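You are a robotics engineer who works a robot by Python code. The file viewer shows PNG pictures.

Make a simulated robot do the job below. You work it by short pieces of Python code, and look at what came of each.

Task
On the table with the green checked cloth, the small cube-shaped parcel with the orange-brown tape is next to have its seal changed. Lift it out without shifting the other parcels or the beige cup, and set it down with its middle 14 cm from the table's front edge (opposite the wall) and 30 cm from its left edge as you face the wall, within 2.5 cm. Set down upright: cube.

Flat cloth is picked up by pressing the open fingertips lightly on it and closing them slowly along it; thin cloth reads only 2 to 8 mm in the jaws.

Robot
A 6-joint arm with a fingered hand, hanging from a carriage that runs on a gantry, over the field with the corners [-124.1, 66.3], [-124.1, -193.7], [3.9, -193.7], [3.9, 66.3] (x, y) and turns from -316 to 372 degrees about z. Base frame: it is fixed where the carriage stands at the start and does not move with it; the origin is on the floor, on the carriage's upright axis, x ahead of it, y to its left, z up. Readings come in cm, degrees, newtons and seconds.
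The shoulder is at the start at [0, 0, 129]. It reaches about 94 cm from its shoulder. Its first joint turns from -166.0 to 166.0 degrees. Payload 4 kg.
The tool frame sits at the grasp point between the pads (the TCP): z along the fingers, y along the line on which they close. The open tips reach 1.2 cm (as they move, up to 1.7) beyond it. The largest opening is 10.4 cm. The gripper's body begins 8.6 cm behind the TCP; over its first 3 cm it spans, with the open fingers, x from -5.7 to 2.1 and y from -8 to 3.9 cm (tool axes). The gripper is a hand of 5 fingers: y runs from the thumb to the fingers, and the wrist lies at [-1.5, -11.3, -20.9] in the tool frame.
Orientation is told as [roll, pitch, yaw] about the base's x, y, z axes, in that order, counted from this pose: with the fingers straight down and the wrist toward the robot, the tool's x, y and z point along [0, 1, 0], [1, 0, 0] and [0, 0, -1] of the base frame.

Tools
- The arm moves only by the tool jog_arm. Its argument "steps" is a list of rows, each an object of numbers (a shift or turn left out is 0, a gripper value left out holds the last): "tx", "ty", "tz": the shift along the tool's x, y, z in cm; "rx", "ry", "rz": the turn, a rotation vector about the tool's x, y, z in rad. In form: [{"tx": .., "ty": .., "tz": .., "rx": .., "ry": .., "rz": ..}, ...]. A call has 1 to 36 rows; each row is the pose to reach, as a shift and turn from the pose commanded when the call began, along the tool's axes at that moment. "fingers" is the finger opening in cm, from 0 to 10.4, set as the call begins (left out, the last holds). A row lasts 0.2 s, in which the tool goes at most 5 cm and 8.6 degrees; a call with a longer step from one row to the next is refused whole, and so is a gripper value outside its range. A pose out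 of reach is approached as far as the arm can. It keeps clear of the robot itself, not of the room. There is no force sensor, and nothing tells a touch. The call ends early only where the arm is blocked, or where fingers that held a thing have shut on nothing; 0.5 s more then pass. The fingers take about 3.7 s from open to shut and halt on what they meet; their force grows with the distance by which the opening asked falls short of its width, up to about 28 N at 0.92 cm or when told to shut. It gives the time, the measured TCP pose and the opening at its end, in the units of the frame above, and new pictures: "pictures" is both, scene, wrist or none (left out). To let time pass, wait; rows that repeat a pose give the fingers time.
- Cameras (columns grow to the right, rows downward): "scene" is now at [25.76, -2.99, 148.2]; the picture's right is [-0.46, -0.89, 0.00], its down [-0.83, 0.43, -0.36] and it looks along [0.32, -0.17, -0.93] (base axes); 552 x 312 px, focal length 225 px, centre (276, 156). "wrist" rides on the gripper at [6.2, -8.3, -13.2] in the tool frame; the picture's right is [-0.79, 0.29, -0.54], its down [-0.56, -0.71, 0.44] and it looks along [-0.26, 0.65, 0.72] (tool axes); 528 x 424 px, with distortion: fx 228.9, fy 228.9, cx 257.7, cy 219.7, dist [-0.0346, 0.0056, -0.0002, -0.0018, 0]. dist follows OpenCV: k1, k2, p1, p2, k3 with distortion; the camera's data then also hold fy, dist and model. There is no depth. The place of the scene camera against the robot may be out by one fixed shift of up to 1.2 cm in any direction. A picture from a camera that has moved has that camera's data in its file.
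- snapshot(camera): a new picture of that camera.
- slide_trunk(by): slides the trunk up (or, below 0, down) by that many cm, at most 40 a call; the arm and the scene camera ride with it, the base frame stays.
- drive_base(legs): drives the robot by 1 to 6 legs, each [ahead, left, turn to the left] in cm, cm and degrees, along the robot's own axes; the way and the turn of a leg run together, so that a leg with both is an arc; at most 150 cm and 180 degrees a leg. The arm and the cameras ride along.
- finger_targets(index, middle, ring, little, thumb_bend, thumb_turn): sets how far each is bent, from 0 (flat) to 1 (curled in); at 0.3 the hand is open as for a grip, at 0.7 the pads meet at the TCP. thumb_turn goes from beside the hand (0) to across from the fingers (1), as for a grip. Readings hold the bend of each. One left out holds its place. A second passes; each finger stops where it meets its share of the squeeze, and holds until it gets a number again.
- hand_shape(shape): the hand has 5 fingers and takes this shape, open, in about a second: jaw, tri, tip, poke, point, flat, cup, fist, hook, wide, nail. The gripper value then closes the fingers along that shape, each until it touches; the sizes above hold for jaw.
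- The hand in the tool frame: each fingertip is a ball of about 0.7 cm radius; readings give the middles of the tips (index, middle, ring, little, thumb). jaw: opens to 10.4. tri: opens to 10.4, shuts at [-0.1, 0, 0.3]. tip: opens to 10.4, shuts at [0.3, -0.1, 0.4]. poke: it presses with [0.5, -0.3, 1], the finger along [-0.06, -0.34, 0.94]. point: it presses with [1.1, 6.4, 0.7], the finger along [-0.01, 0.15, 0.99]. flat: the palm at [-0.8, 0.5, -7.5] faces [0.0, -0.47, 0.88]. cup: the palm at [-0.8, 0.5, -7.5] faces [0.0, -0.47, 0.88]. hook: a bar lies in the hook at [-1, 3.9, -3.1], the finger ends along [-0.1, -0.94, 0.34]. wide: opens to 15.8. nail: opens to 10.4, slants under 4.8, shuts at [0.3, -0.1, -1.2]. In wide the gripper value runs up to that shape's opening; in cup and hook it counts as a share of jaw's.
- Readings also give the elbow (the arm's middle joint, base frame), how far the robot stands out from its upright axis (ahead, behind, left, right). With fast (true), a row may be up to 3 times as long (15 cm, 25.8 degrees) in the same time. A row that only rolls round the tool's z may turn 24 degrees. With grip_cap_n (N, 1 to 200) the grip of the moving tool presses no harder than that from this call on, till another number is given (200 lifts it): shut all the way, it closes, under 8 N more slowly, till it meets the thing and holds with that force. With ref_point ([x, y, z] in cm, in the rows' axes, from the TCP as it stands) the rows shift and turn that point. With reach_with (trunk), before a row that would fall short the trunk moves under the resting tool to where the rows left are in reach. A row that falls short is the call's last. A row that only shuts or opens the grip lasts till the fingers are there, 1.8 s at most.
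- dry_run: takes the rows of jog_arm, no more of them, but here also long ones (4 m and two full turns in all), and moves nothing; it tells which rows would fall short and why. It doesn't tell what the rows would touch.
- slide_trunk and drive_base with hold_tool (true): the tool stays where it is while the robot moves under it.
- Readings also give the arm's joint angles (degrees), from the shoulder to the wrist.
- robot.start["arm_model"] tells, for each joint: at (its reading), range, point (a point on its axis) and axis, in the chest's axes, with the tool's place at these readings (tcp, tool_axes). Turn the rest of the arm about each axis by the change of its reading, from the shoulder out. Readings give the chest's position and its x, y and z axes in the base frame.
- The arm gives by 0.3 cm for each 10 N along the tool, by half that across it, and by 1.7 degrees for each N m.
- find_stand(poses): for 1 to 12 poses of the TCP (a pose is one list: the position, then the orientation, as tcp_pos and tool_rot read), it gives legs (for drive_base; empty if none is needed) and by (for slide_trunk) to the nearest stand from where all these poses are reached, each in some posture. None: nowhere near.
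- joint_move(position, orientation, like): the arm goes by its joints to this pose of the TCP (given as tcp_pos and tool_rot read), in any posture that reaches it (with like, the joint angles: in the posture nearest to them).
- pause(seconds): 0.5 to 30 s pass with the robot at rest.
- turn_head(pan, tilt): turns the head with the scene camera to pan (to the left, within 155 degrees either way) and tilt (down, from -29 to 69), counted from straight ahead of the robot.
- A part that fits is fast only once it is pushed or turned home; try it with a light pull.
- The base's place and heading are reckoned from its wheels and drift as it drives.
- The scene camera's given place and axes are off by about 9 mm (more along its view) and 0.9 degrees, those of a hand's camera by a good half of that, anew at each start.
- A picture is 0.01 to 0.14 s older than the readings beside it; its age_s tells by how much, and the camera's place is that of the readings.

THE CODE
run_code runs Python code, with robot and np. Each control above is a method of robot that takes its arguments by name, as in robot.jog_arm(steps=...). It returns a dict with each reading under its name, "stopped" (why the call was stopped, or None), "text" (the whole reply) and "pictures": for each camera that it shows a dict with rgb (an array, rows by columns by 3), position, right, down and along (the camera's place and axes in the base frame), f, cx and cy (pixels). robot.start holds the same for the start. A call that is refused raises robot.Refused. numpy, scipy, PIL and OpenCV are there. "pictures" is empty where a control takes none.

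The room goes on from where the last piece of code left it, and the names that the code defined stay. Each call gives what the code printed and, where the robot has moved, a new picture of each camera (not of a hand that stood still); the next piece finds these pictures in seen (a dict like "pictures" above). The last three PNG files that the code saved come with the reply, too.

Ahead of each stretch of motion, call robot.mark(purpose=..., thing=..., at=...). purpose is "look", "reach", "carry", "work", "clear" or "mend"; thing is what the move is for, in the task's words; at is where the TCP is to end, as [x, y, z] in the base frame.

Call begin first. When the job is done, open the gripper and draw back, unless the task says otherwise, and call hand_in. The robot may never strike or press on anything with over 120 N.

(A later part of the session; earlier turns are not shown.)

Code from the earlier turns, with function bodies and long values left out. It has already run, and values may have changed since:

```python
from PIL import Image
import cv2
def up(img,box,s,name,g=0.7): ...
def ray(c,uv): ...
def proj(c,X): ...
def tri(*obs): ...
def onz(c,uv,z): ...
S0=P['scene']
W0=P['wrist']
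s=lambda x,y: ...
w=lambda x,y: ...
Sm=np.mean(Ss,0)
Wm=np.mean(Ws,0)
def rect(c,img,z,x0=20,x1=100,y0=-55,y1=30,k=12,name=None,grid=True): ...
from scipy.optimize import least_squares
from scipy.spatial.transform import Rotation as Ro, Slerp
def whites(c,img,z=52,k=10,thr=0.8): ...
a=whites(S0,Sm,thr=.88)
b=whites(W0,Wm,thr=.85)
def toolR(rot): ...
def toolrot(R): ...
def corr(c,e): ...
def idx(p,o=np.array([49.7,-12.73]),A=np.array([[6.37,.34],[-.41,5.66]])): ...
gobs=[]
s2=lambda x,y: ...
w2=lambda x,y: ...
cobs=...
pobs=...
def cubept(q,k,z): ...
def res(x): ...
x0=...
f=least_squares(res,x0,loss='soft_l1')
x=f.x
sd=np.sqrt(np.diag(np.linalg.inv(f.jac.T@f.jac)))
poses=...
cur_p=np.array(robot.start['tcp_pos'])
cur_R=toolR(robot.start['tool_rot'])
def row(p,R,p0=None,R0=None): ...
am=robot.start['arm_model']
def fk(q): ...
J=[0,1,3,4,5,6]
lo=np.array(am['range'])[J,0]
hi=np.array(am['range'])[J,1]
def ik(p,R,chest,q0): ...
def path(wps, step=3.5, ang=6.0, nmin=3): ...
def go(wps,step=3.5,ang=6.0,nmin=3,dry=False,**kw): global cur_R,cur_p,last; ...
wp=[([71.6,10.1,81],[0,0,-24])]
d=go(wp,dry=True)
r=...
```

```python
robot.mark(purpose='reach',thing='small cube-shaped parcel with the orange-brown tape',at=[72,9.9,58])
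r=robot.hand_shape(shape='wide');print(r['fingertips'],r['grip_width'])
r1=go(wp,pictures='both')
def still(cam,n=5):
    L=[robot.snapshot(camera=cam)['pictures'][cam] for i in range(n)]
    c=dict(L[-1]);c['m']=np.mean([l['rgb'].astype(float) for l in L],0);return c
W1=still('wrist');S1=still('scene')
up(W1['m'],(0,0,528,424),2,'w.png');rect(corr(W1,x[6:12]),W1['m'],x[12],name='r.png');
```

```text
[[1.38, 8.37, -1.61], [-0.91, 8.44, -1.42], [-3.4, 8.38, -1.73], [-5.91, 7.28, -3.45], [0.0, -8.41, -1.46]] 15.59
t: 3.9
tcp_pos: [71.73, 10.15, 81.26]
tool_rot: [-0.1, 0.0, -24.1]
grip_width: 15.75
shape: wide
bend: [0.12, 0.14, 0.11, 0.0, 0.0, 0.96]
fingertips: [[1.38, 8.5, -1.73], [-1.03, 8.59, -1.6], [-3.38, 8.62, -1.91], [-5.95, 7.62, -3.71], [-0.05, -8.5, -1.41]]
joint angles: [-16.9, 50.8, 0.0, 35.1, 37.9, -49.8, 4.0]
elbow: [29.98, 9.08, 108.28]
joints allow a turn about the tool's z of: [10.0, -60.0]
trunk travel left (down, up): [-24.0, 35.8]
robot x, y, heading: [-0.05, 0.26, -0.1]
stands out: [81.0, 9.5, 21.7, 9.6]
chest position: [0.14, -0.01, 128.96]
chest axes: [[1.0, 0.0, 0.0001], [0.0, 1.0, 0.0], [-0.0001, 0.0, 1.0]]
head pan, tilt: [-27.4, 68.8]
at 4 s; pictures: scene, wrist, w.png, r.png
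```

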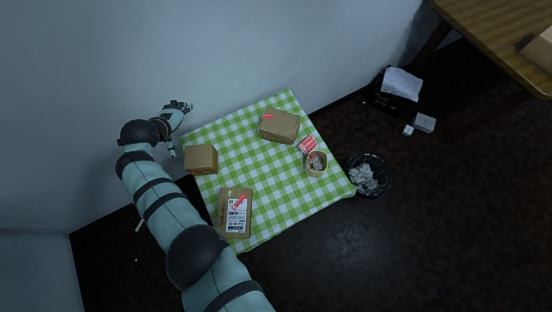

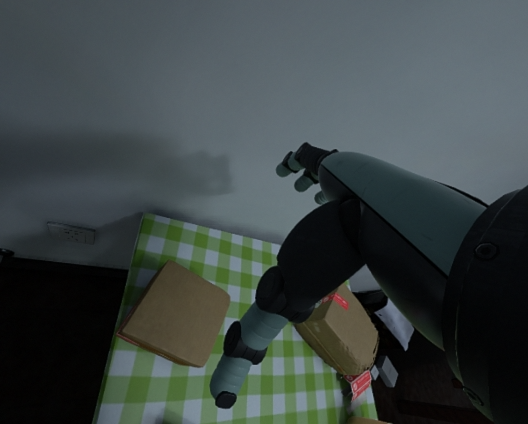

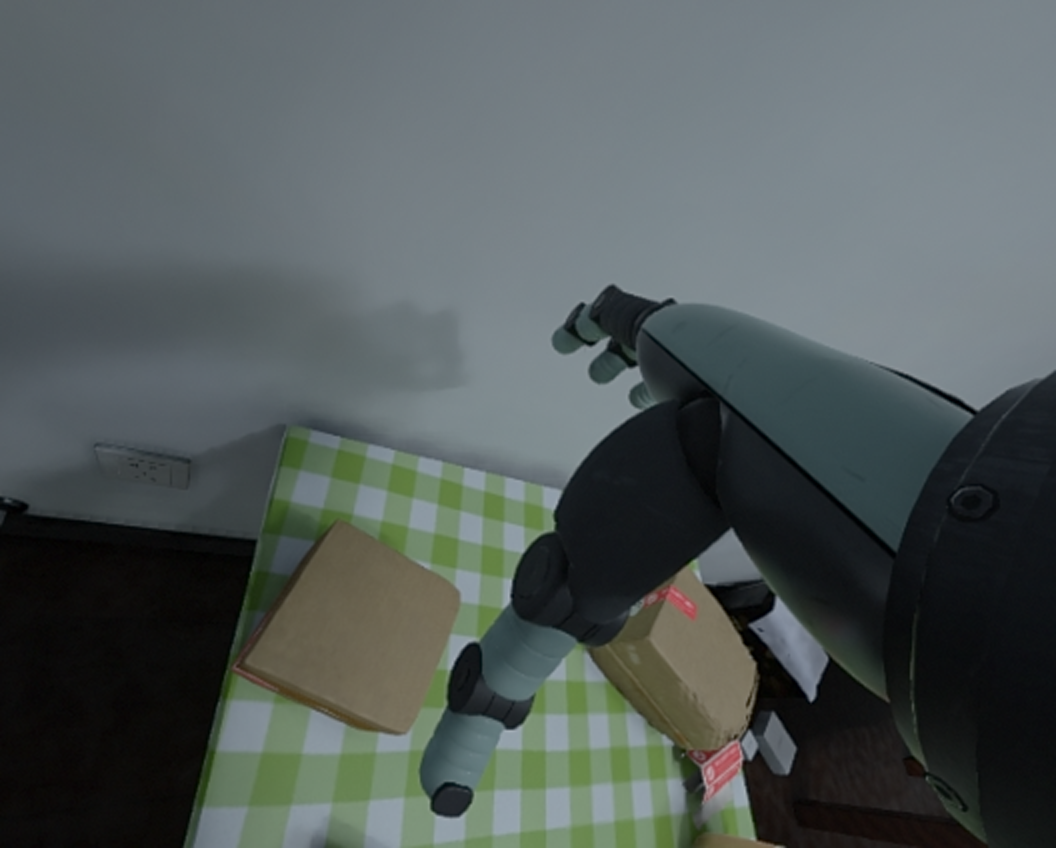

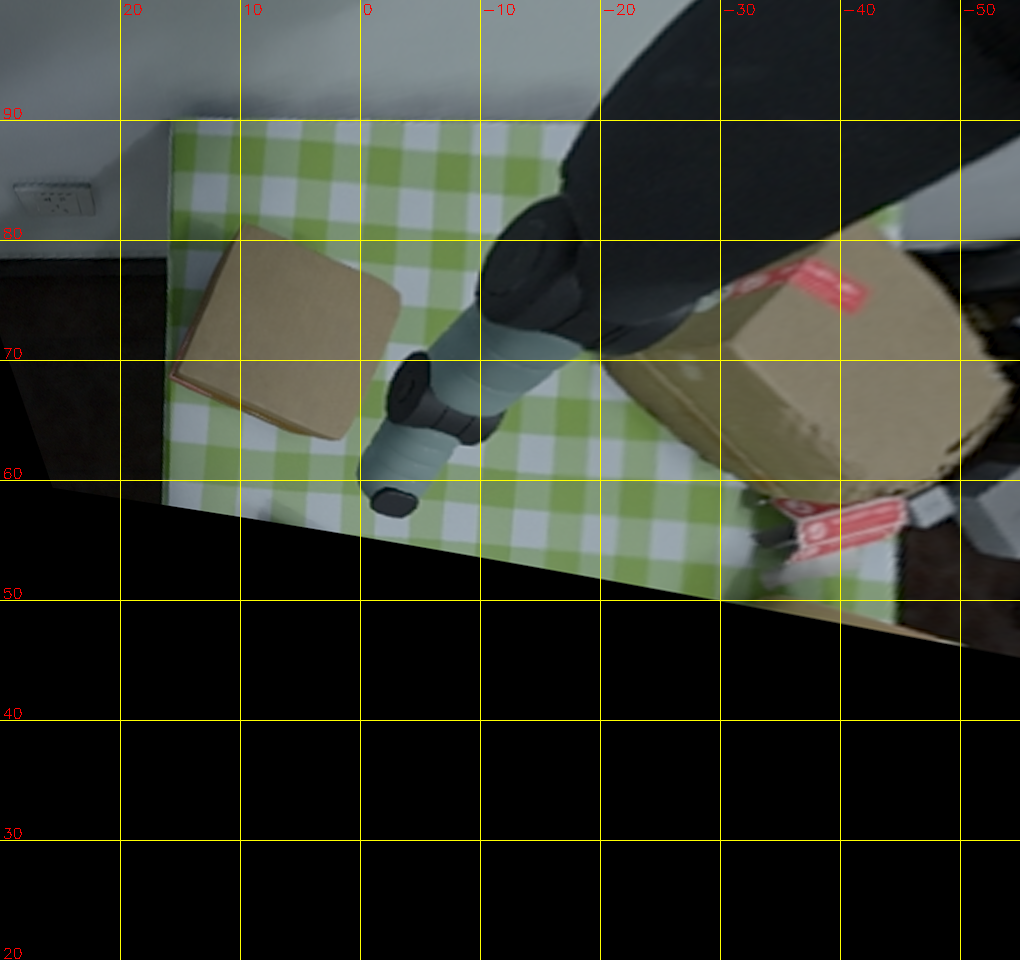

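```python
def over(c,e,box,k,name,pts=(),lines=(),g=0.65):
    x0,y0,x1,y1=box
    a=cv2.resize(((c['m'][y0:y1,x0:x1]/255)**g*255).astype(np.uint8),None,fx=k,fy=k,interpolation=cv2.INTER_CUBIC)
    cc=corr(c,e);f=lambda X:tuple(int(round(v)) for v in (proj(cc,X)[0]-[x0,y0]+.5)*k-.5)
    for X in pts: cv2.circle(a,f(X),3,(255,0,255),-1)
    for X,Y in lines: cv2.line(a,f(X),f(Y),(0,255,255),1)
    Image.fromarray(a).save(name)
def tips(r): return np.array(r['tcp_pos'])+np.array(r['fingertips'])@toolR(r['tool_rot']).T
import itertools
def cpts(q,z): return [cubept(q,k,z) for k in itertools.product((-1,1),(-1,1),(0,1))]
S0['m']=Sm;W0['m']=Wm
over(W1,x[6:12],(100,200,260,420),5,'w.png',pts=cpts(x[19:25],x[12])+list(tips(r1)))
over(W1,x[6:12],(260,130,350,220),8,'r.png',pts=list(tips(r1)))
over(S1,x[:6],(150,85,230,185),10,'s.png',pts=cpts(x[19:25],x[12])+list(tips(r1)))
b1=whites(corr(W1,x[6:12]),W1['m'],z=x[12],thr=.9);print(b1[b1[:,3]<.995])
```

```text
[[ 83.99  12.54  50.85   0.97]
 [ 83.68   6.81  50.85   0.96]
 [ 83.18   1.11  50.85   0.97]
 [ 82.65  -4.62  50.85   0.97]
 [ 76.19  -4.27  50.85   0.9 ]
 [ 62.21 -14.64  50.85   0.97]
 [ 61.86 -20.39  50.85   0.98]
 [ 61.42 -26.07  50.85   0.93]
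 [ 56.33 -14.12  50.85   0.91]
 [ 55.48 -19.91  50.85   0.97]
 [ 55.   -25.61  50.85   0.97]
 [ 54.57 -31.15  50.85   0.9 ]
 [ 48.58  13.4   50.85   0.93]
 [ 39.22 -40.8   50.85   0.95]]
at 4 s; pictures: w.png, r.png, s.png
```

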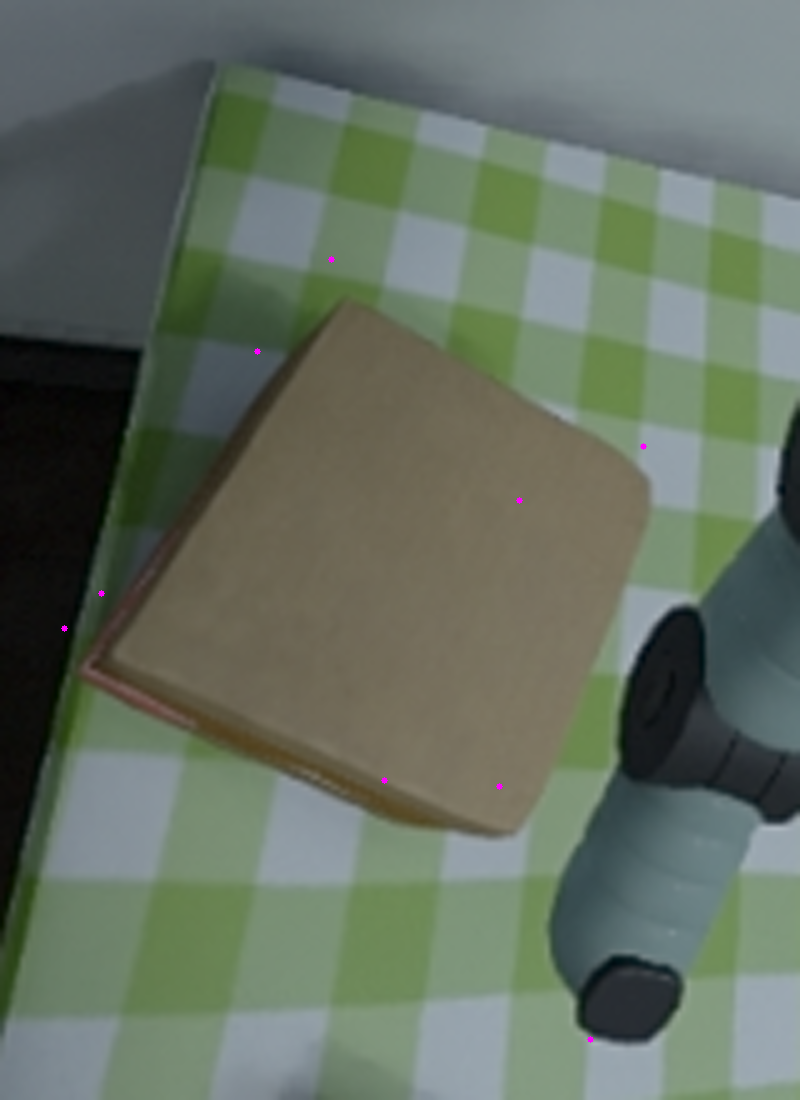

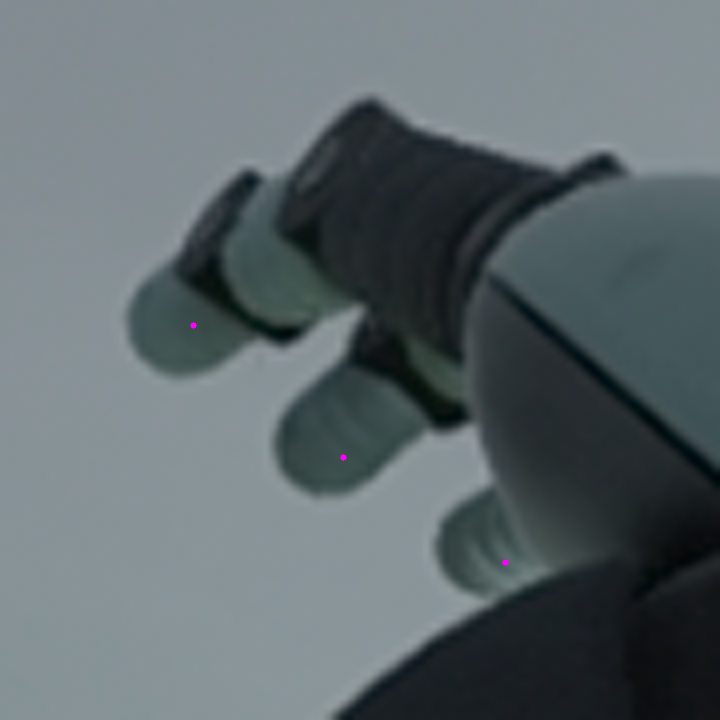

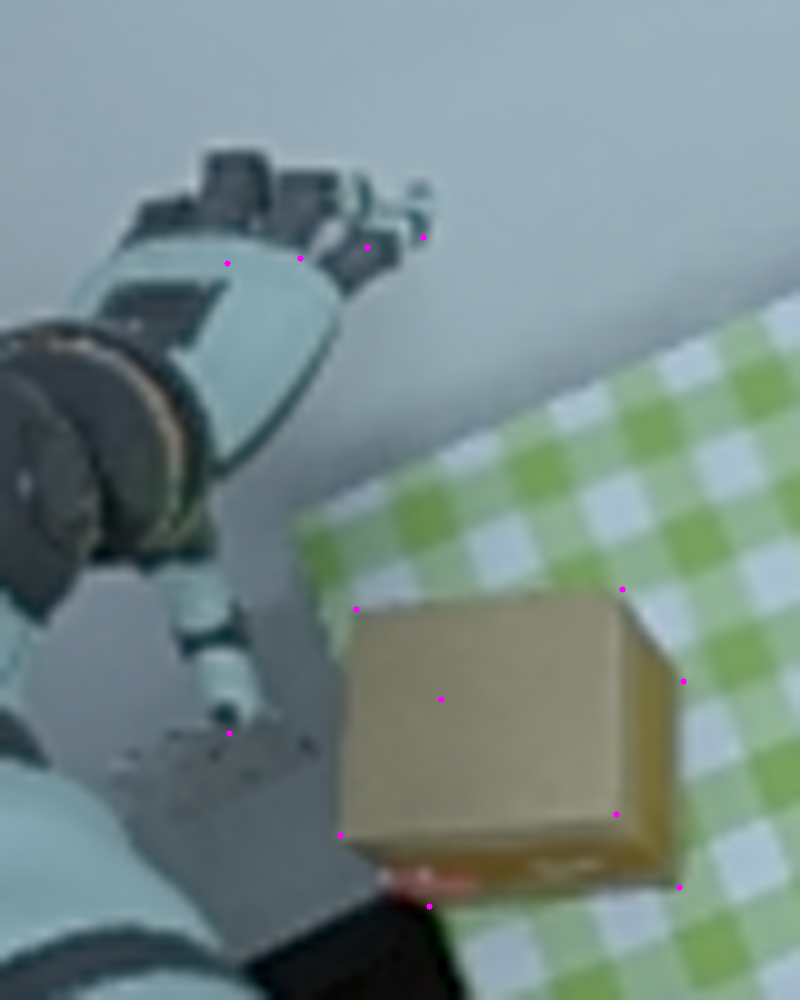

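```python
px=lambda box,k,x,y:(box[0]+(x+.5)/k-.5,box[1]+(y+.5)/k-.5)
cW1=corr(W1,x[6:12])
for p in b1:
    if .925<p[3]<.995 and p[0]>52: gobs.append(('w',W1,idx(p,np.array([49.6,-13.6]),x[15:19].reshape(2,2)),proj(cW1,p[:3])[0]))
B=(100,200)
cobs+=[('w',W1,(-1,1,1),px(B,5,103,660)),('w',W1,(1,1,1),px(B,5,348,294)),('w',W1,(1,-1,1),px(B,5,664,472)),('w',W1,(-1,-1,1),px(B,5,514,845))]
pobs[4].append(('w',W1,px(B,5,222,60)))
fobs=[('w',W1,tips(r1)[0],px((260,130),8,182,322)),('w',W1,tips(r1)[1],px((260,130),8,329,443)),('w',W1,tips(r1)[2],px((260,130),8,487,547))]
def res(x):
    E={'s':x[:6],'w':x[6:12]};z=x[12];o=x[13:15];A=x[15:19].reshape(2,2);q=x[19:25]
    r=[x[:6]/np.array([.7,.7,1,.6,.6,.6]),x[6:12]/np.array([.3,.3,.4,.4,.4,.4])]
    cache={}
    def C(t,c):
        if id(c) not in cache: cache[id(c)]=corr(c,E[t])
        return cache[id(c)]
    for t,c,ij,uv in gobs: r.append((proj(C(t,c),np.r_[o+A@ij,z])[0]-uv)/(.35 if t=='s' else .6))
    for t,c,k,uv in cobs: r.append((proj(C(t,c),cubept(q,k,z))[0]-uv)/(.8 if t=='s' else 1.5))
    for t,c,X,uv in fobs: r.append((proj(C(t,c),X)[0]-uv)/2)
    for i,ob in enumerate(pobs):
        for t,c,uv in ob: r.append((proj(C(t,c),x[25+3*i:28+3*i])[0]-uv)/.9)
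    return np.concatenate(r)
def refit():
    global x
    f=least_squares(res,x,loss='soft_l1');x=f.x
    sd=np.sqrt(np.diag(np.linalg.inv(f.jac.T@f.jac)))
    print(f.cost,len(f.fun));print('cams',x[:12]);print('z,grid',x[12:19],sd[12:19]);print('cube',x[19:25],sd[19:25]);print(x[25:].reshape(-1,3))
refit()
rect(corr(S0,x[:6]),Sm,x[12],name='s.png');rect(corr(W1,x[6:12]),W1['m'],x[12]+x[24],x0=58,x1=86,y0=-4,y1=24,k=30,name='w.png');
```

```text
21.172600186918242 180
cams [-0.32 -0.05  0.71 -0.51  0.12  1.88 -0.16  0.03 -0.79 -0.75  0.41 -0.23]
z,grid [ 52.41  49.06 -11.95   6.27   0.55  -0.61   5.58] [0.38 0.28 0.18 0.03 0.04 0.04 0.02]
cube [ 70.33   9.61 -24.36  10.24  10.92  10.24] [0.36 0.32 0.73 0.19 0.18 0.33]
[[49.41 -3.26 57.41]
 [38.93 12.95 57.95]
 [35.38  6.73 57.88]
 [28.41 20.04 48.32]
 [89.54 15.74 51.72]]
at 4 s; pictures: s.png, w.png
```

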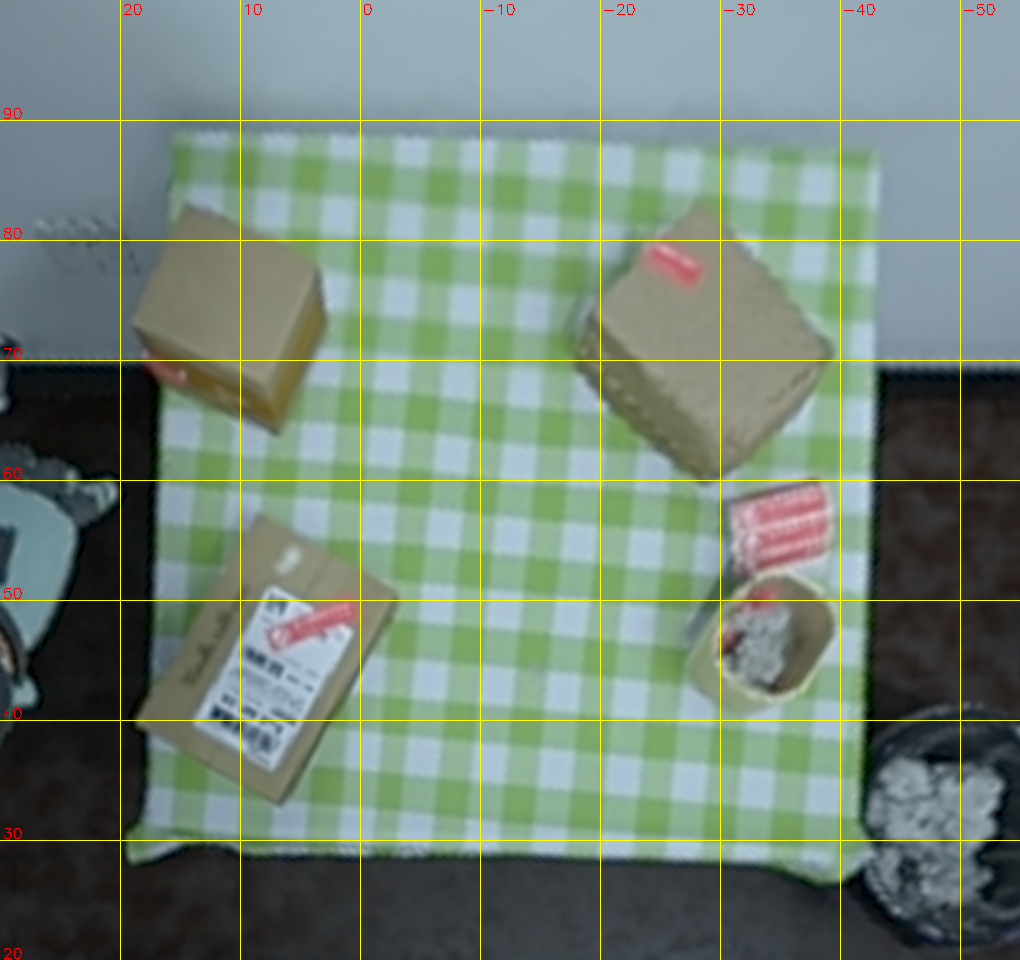

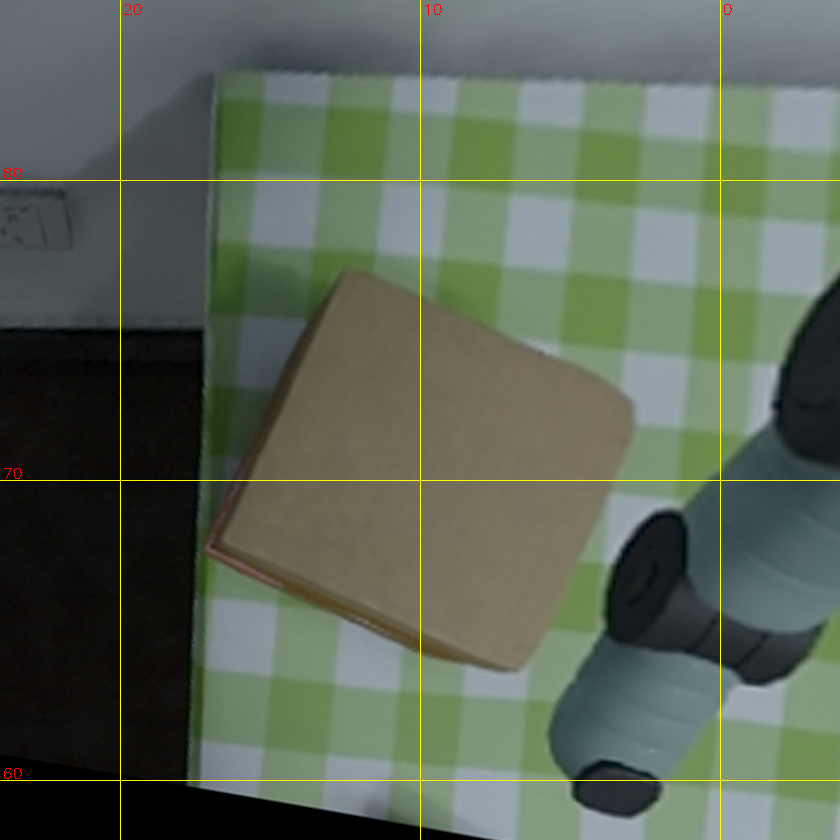

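```python
print(ik(np.array([70.5,10.05,59.2]),toolR([0,0,-24.3]),np.array([0,0,128.96-18.5]),r1['joint angles']))
robot.mark(purpose='reach',thing='small cube-shaped parcel with the orange-brown tape',at=[70.5,10.0,59.3])
r2=robot.slide_trunk(by=-18.5);print(r2['text'])
cur_p=cur_p+[0,0,r2['chest position'][2]-r1['chest position'][2]]
W2=still('wrist');S2=still('scene')
over(W2,x[6:12],(100,80,440,424),3,'w.png',pts=cpts(x[19:25],x[12])+list(tips(r2)))
over(S2,x[:6],(120,50,400,300),4,'s.png',pts=cpts(x[19:25],x[12])+list(tips(r2)))
```

```text
(array([-16.83,  48.87,   0.  ,  32.36,  34.79, -46.08,   8.3 ]), np.float64(2.2479351137352386e-14))
t: 6.6
tcp_pos: [71.52, 10.07, 62.8]
tool_rot: [-0.1, 0.0, -24.1]
grip_width: 15.75
shape: wide
bend: [0.12, 0.14, 0.11, 0.0, 0.0, 0.96]
fingertips: [[1.38, 8.5, -1.73], [-1.03, 8.59, -1.6], [-3.38, 8.62, -1.91], [-5.95, 7.62, -3.71], [-0.05, -8.5, -1.41]]
joint angles: [-16.9, 50.8, 0.0, 35.2, 38.0, -49.9, 3.9]
elbow: [29.97, 9.2, 89.6]
trunk travel left (down, up): [-5.5, 54.3]
robot x, y, heading: [-0.05, 0.26, -0.1]
stands out: [80.9, 9.5, 21.8, 9.6]
chest position: [0.03, 0.05, 110.45]
chest axes: [[1.0, 0.0, 0.0], [0.0, 1.0, 0.0], [0.0, 0.0, 1.0]]
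head pan, tilt: [-27.4, 68.8]
at 7 s; pictures: scene, wrist, w.png, s.png
```

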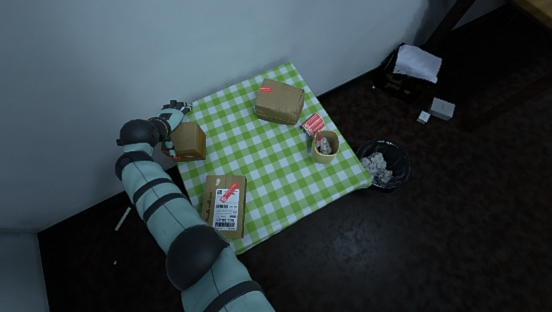

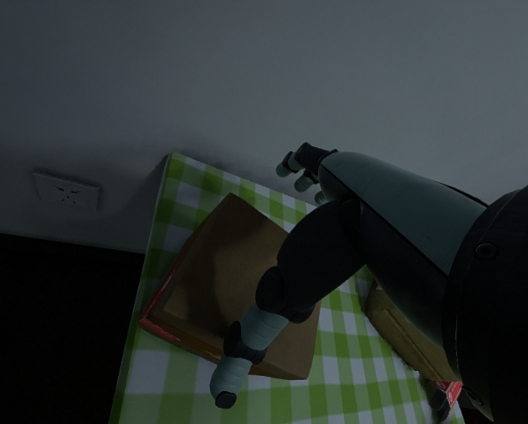

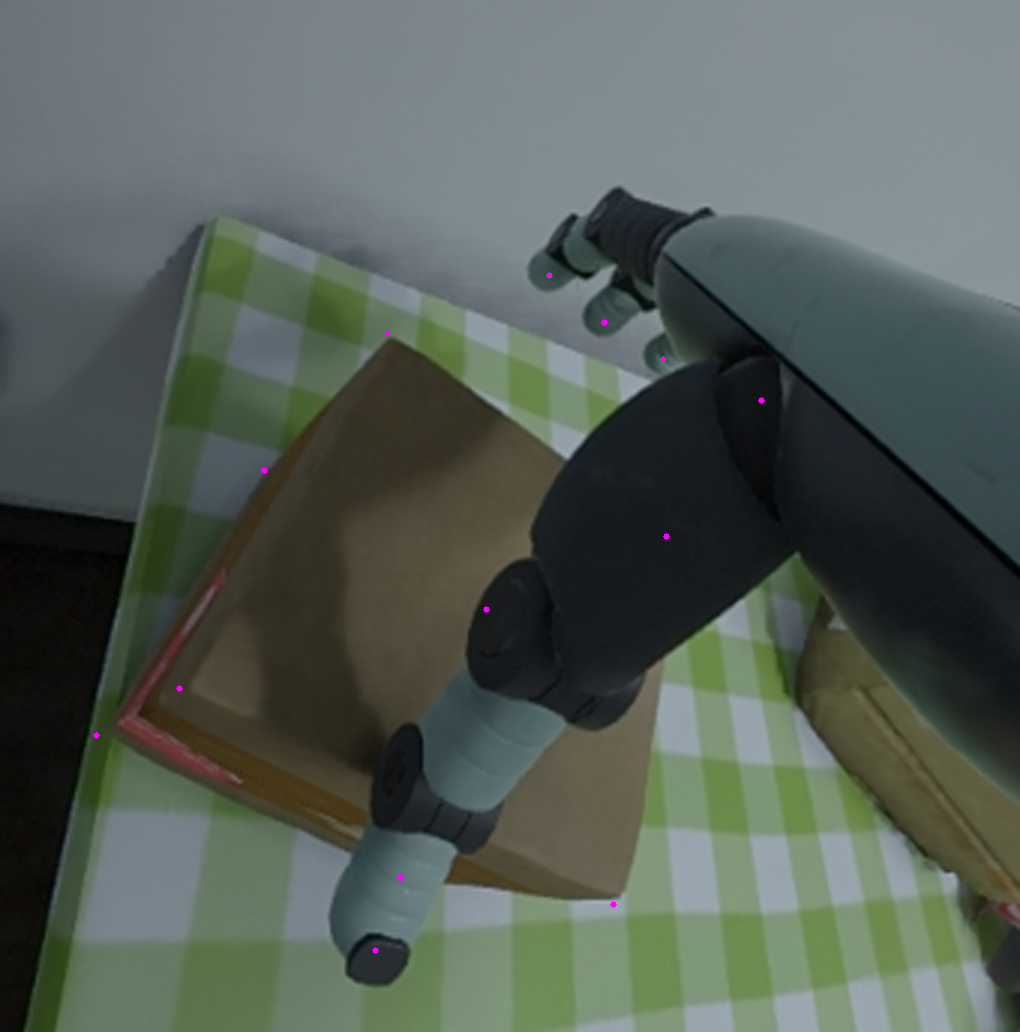

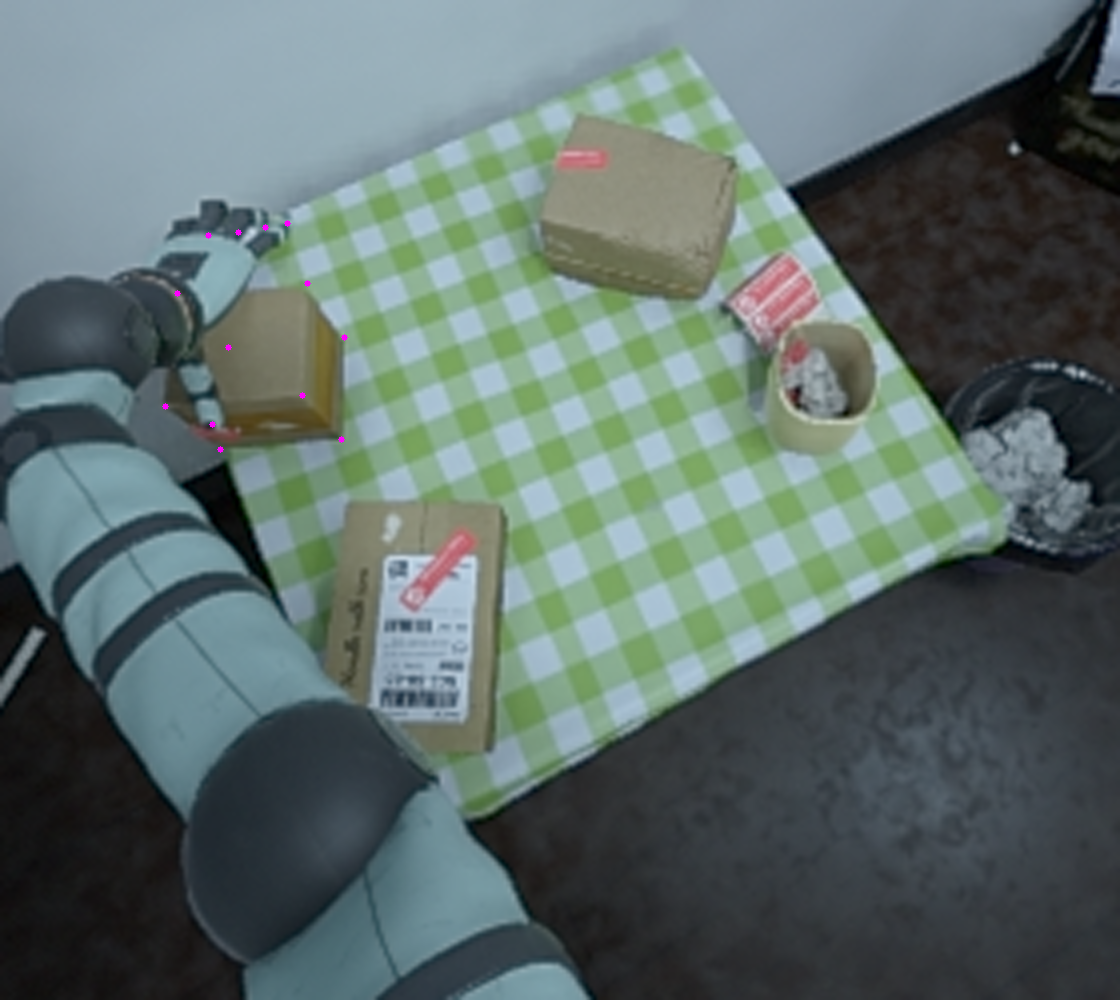

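```python
def addgrid(t,c,thr=.93):
    cc=corr(c,x[:6] if t=='s' else x[6:12]);n=0
    for p in whites(cc,c['m'],z=x[12],thr=thr):
        if not p[3]<.995 or np.isnan(p).any() or (p[0]<40 and p[1]>-3): continue
        ij=idx(p,x[13:15],x[15:19].reshape(2,2))
        if np.linalg.norm(x[13:15]+x[15:19].reshape(2,2)@ij-p[:2])<.9:
            gobs.append((t,c,ij,proj(cc,p[:3])[0]));n+=1
    print('added',n)
addgrid('s',S2);addgrid('w',W2)
B=(100,80)
cobs+=[('w',W2,(-1,1,1),px(B,3,183,696)),('w',W2,(1,1,1),px(B,3,392,335)),('w',W2,(-1,-1,1),px(B,3,622,902))]
pobs[4].append(('w',W2,px(B,3,218,216)))
refit()
rect(corr(S2,x[:6]),S2['m'],x[12],x0=22,x1=66,y0=-46,y1=24,k=18,name='s.png');
rect(corr(W0,x[6:12]),W0['m'],x[12],x0=22,x1=70,y0=-24,y1=24,k=20,name='w.png');
```

```text
added 35
added 5
32.440322860218025 268
cams [-0.13 -0.43  0.51 -0.77  0.06  1.78 -0.17 -0.02 -0.86 -0.95  0.39 -0.34]
z,grid [ 52.53  48.88 -11.97   6.26   0.54  -0.59   5.57] [0.31 0.24 0.16 0.02 0.04 0.04 0.02]
cube [ 70.19   9.63 -23.98  10.18  10.88  10.32] [0.34 0.29 0.56 0.15 0.14 0.19]
[[49.26 -3.27 57.49]
 [38.79 12.95 58.06]
 [35.25  6.7  57.94]
 [28.26 20.01 48.46]
 [89.29 15.64 51.87]]
at 7 s; pictures: s.png, w.png
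```

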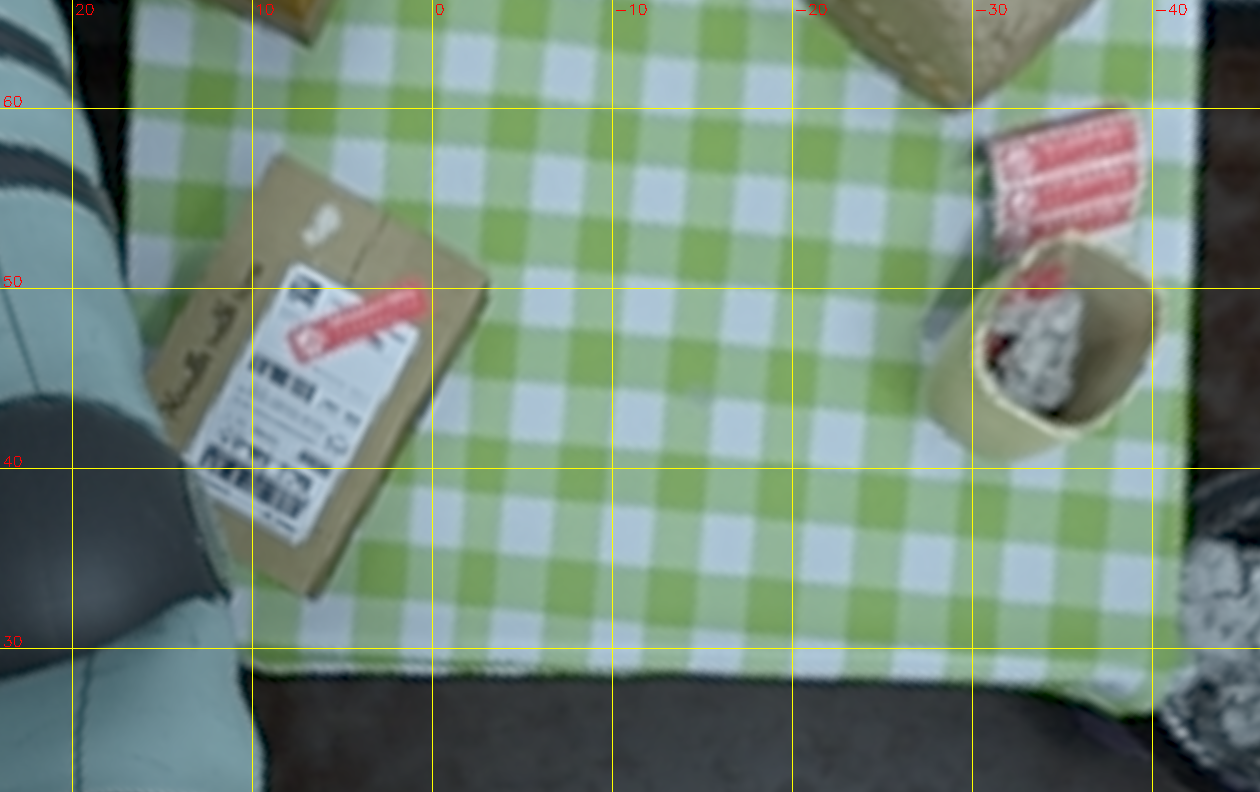

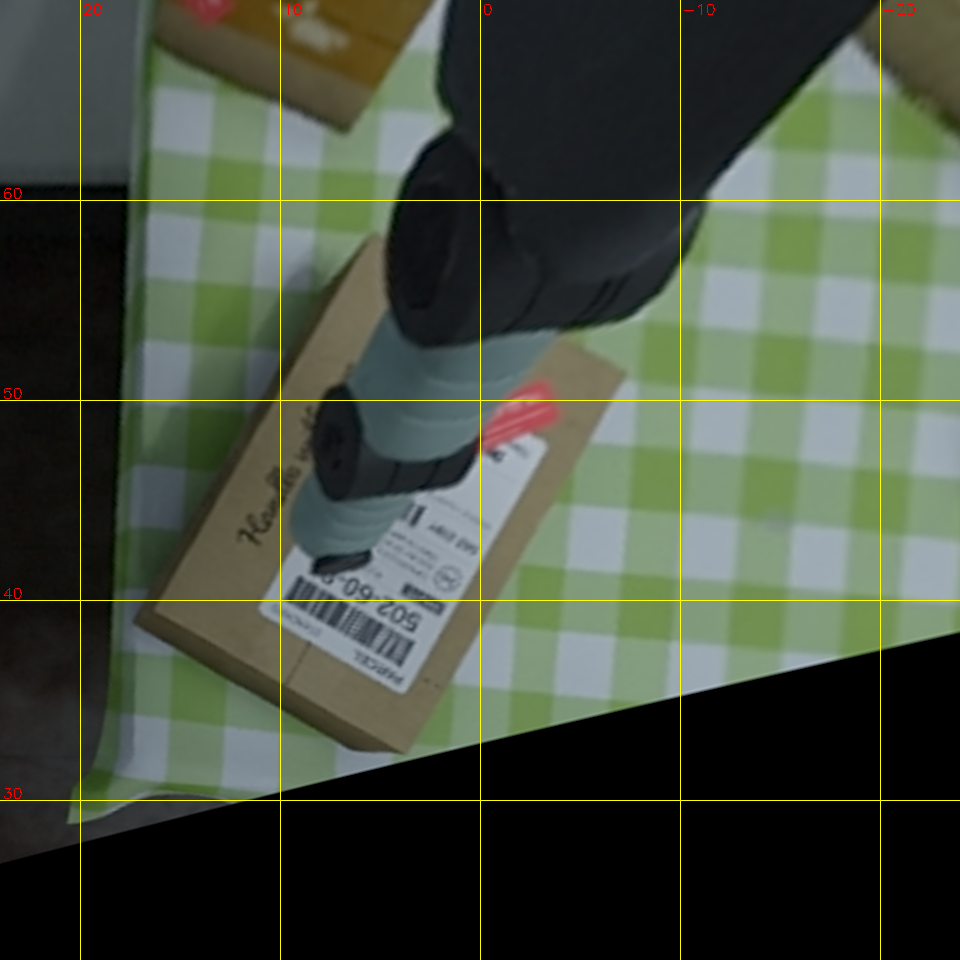

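```python
def intool(c,r,uv,xt):
    o,d=ray(corr(c,x[6:12]),uv);R=toolR(r['tool_rot']);o=R.T@(o-r['tcp_pos']);d=R.T@d
    return o+d*(xt-o[0])/d[0]
for n,uv,xs in [('th tip',(227,340),[0]),('th IP',(247,322),[0,.4]),('th MCP',(284,288),[0,.6]),('ix DIP',(271,194),[1.2]),('ix PIP',(287,187),[1.3])]:
    print(n,[intool(W0,robot.start,uv,t) for t in xs])
up(Wm,(190,130,400,370),4,'w.png',g=.55)
```

```text
th tip [array([ 0.  , -5.85,  0.2 ])]
th IP [array([ 0.  , -4.91, -1.58]), array([ 0.4 , -5.15, -2.35])]
th MCP [array([ 0.  , -3.36, -4.42]), array([ 0.6 , -3.87, -5.31])]
ix DIP [array([ 1.2 ,  6.13, -0.77])]
ix PIP [array([ 1.3 ,  4.69, -3.58])]
at 7 s; pictures: w.png
```

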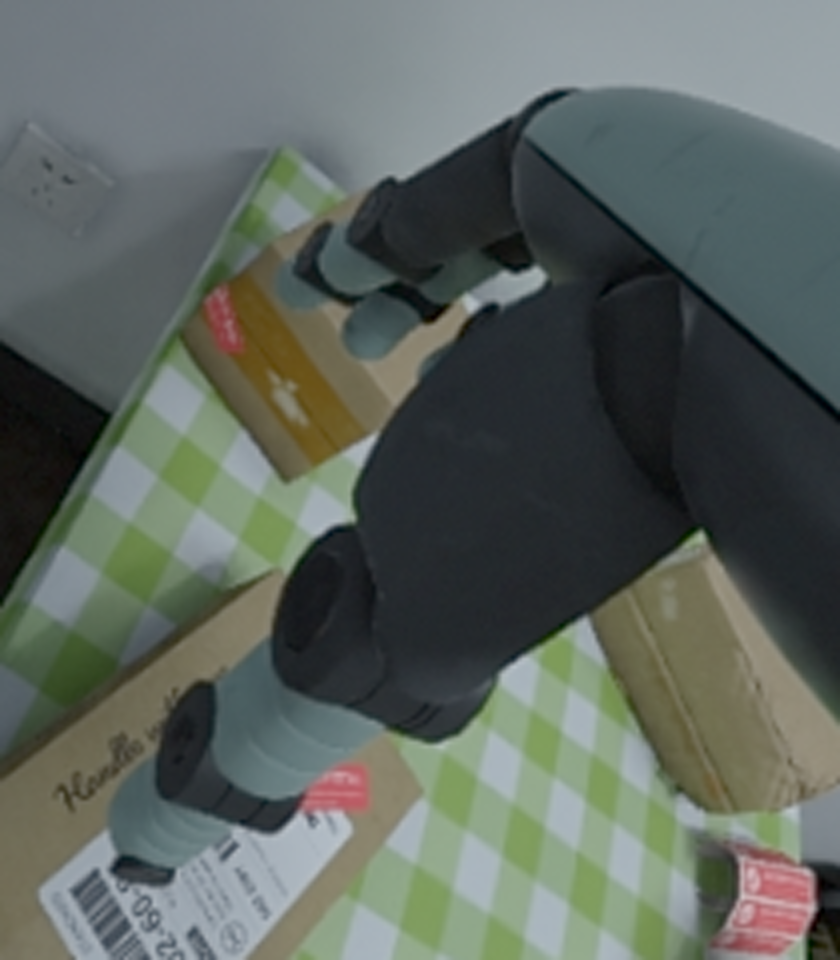

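```python
robot.mark(purpose='reach',thing='small cube-shaped parcel with the orange-brown tape',at=[69.3,10.6,59.9])
r3=go([([69.3,10.6,59.9],[0,0,-24])],step=1.3,nmin=4)
if not r3['stopped']:
    r4=robot.jog_arm(steps=[{}],fingers=0,grip_cap_n=18,pictures='both');print(r4['text'])
    W4=still('wrist');S4=still('scene')
    over(W4,x[6:12],(100,80,440,424),3,'w.png',pts=cpts(x[19:25],x[12])+list(tips(r4)))
    over(S4,x[:6],(120,80,240,190),8,'s.png',pts=cpts(x[19:25],x[12])+list(tips(r4)))
    print(robot.snapshot(camera='wrist')['text'])
```

```text
t: 7.8
tcp_pos: [69.2, 10.65, 60.12]
tool_rot: [-0.1, 0.0, -24.1]
grip_width: 15.75
shape: wide
bend: [0.12, 0.14, 0.11, 0.0, 0.0, 0.96]
fingertips: [[1.38, 8.5, -1.73], [-1.03, 8.59, -1.6], [-3.38, 8.62, -1.91], [-5.95, 7.62, -3.71], [-0.05, -8.5, -1.41]]
joint angles: [-18.3, 45.4, 0.0, 41.0, 39.5, -50.3, 3.6]
elbow: [27.72, 8.99, 86.85]
joints allow a turn about the tool's z of: [10.0, -70.0]
trunk travel left (down, up): [-5.5, 54.3]
robot x, y, heading: [-0.05, 0.26, -0.1]
stands out: [78.6, 9.6, 22.3, 9.6]
chest position: [0.02, 0.05, 110.45]
chest axes: [[1.0, 0.0, -0.0001], [0.0, 1.0, 0.0], [0.0001, 0.0, 1.0]]
head pan, tilt: [-27.4, 68.8]
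t: 10.5
tcp_pos: [69.36, 10.6, 60.16]
tool_rot: [-0.2, -0.2, -24.2]
grip_width: 12.29
shape: wide
bend: [0.29, 0.32, 0.3, 0.12, 0.11, 0.97]
fingertips: [[1.26, 6.36, -0.12], [-0.99, 5.67, 0.38], [-3.08, 5.95, -0.1], [-5.68, 6.62, -2.7], [-0.12, -6.59, -0.05]]
joint angles: [-18.2, 45.3, 0.0, 41.2, 39.7, -50.2, 3.5]
elbow: [27.99, 9.3, 86.73]
joints allow a turn about the tool's z of: [10.0, -70.0]
trunk travel left (down, up): [-5.5, 54.3]
robot x, y, heading: [-0.05, 0.26, -0.1]
stands out: [76.7, 9.6, 22.3, 9.6]
chest position: [0.06, 0.04, 110.45]
chest axes: [[1.0, -0.0001, 0.0003], [0.0001, 1.0, -0.0001], [-0.0003, 0.0001, 1.0]]
head pan, tilt: [-27.4, 68.8]
taken
at 12 s; pictures: scene, wrist, w.png, s.png
```

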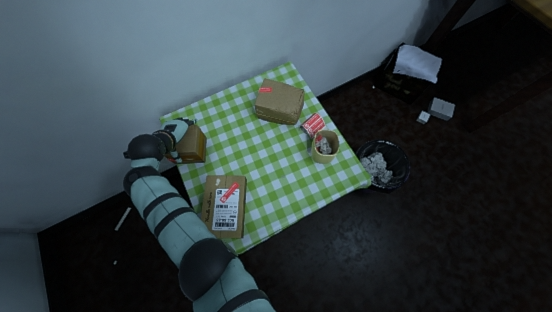

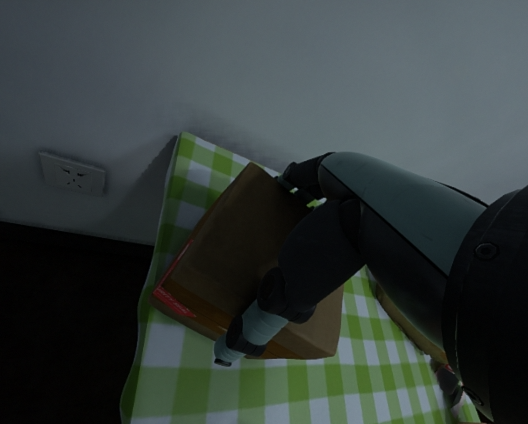

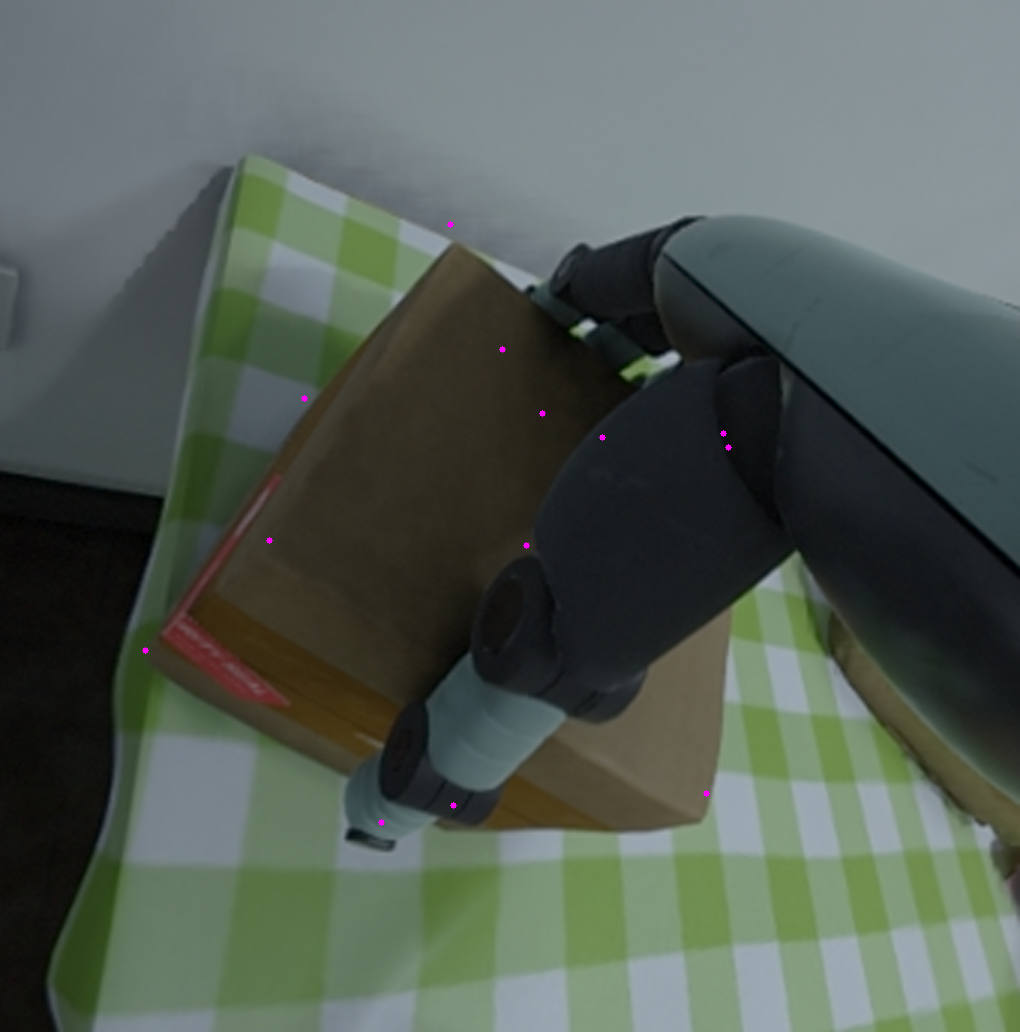

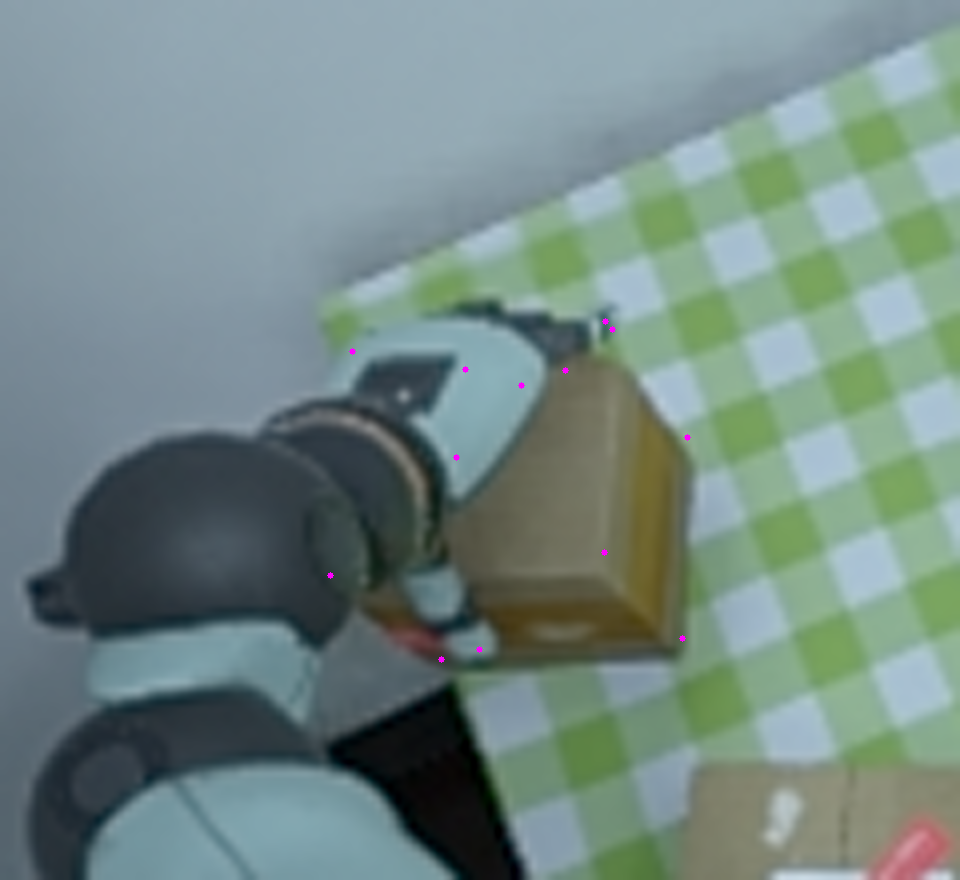

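```python
robot.mark(purpose='carry',thing='small cube-shaped parcel with the orange-brown tape',at=[43.0,-12.2,60.0])
r5=go([([69.2,10.4,62.9],[0,0,-24])],step=1.0,nmin=4,pictures='both')
W5=still('wrist');S5=still('scene')
over(W5,x[6:12],(100,80,440,424),3,'w.png',pts=list(tips(r5)),g=.5)
over(S5,x[:6],(120,80,240,190),8,'s.png',pts=list(tips(r5)))
```

```text
t: 13.4
tcp_pos: [69.09, 10.39, 63.07]
tool_rot: [-0.1, 0.0, -24.1]
grip_width: 11.13
shape: wide
bend: [0.3, 0.33, 0.31, 0.25, 0.23, 0.97]
fingertips: [[1.09, 6.24, 0.01], [-1.02, 5.51, 0.47], [-3.11, 5.74, 0.16], [-5.58, 5.84, -1.9], [0.1, -6.8, -0.19]]
joint angles: [-18.5, 45.1, 0.0, 46.9, 44.8, -54.5, -2.7]
elbow: [27.94, 9.22, 86.6]
joints allow a turn about the tool's z of: [20.0, -70.0]
trunk travel left (down, up): [-5.5, 54.3]
robot x, y, heading: [-0.05, 0.26, -0.1]
stands out: [76.4, 9.7, 22.2, 9.6]
chest position: [0.01, 0.05, 110.45]
chest axes: [[1.0, 0.0, -0.0002], [0.0, 1.0, 0.0], [0.0002, 0.0, 1.0]]
head pan, tilt: [-27.4, 68.8]
at 14 s; pictures: scene, wrist, w.png, s.png
```

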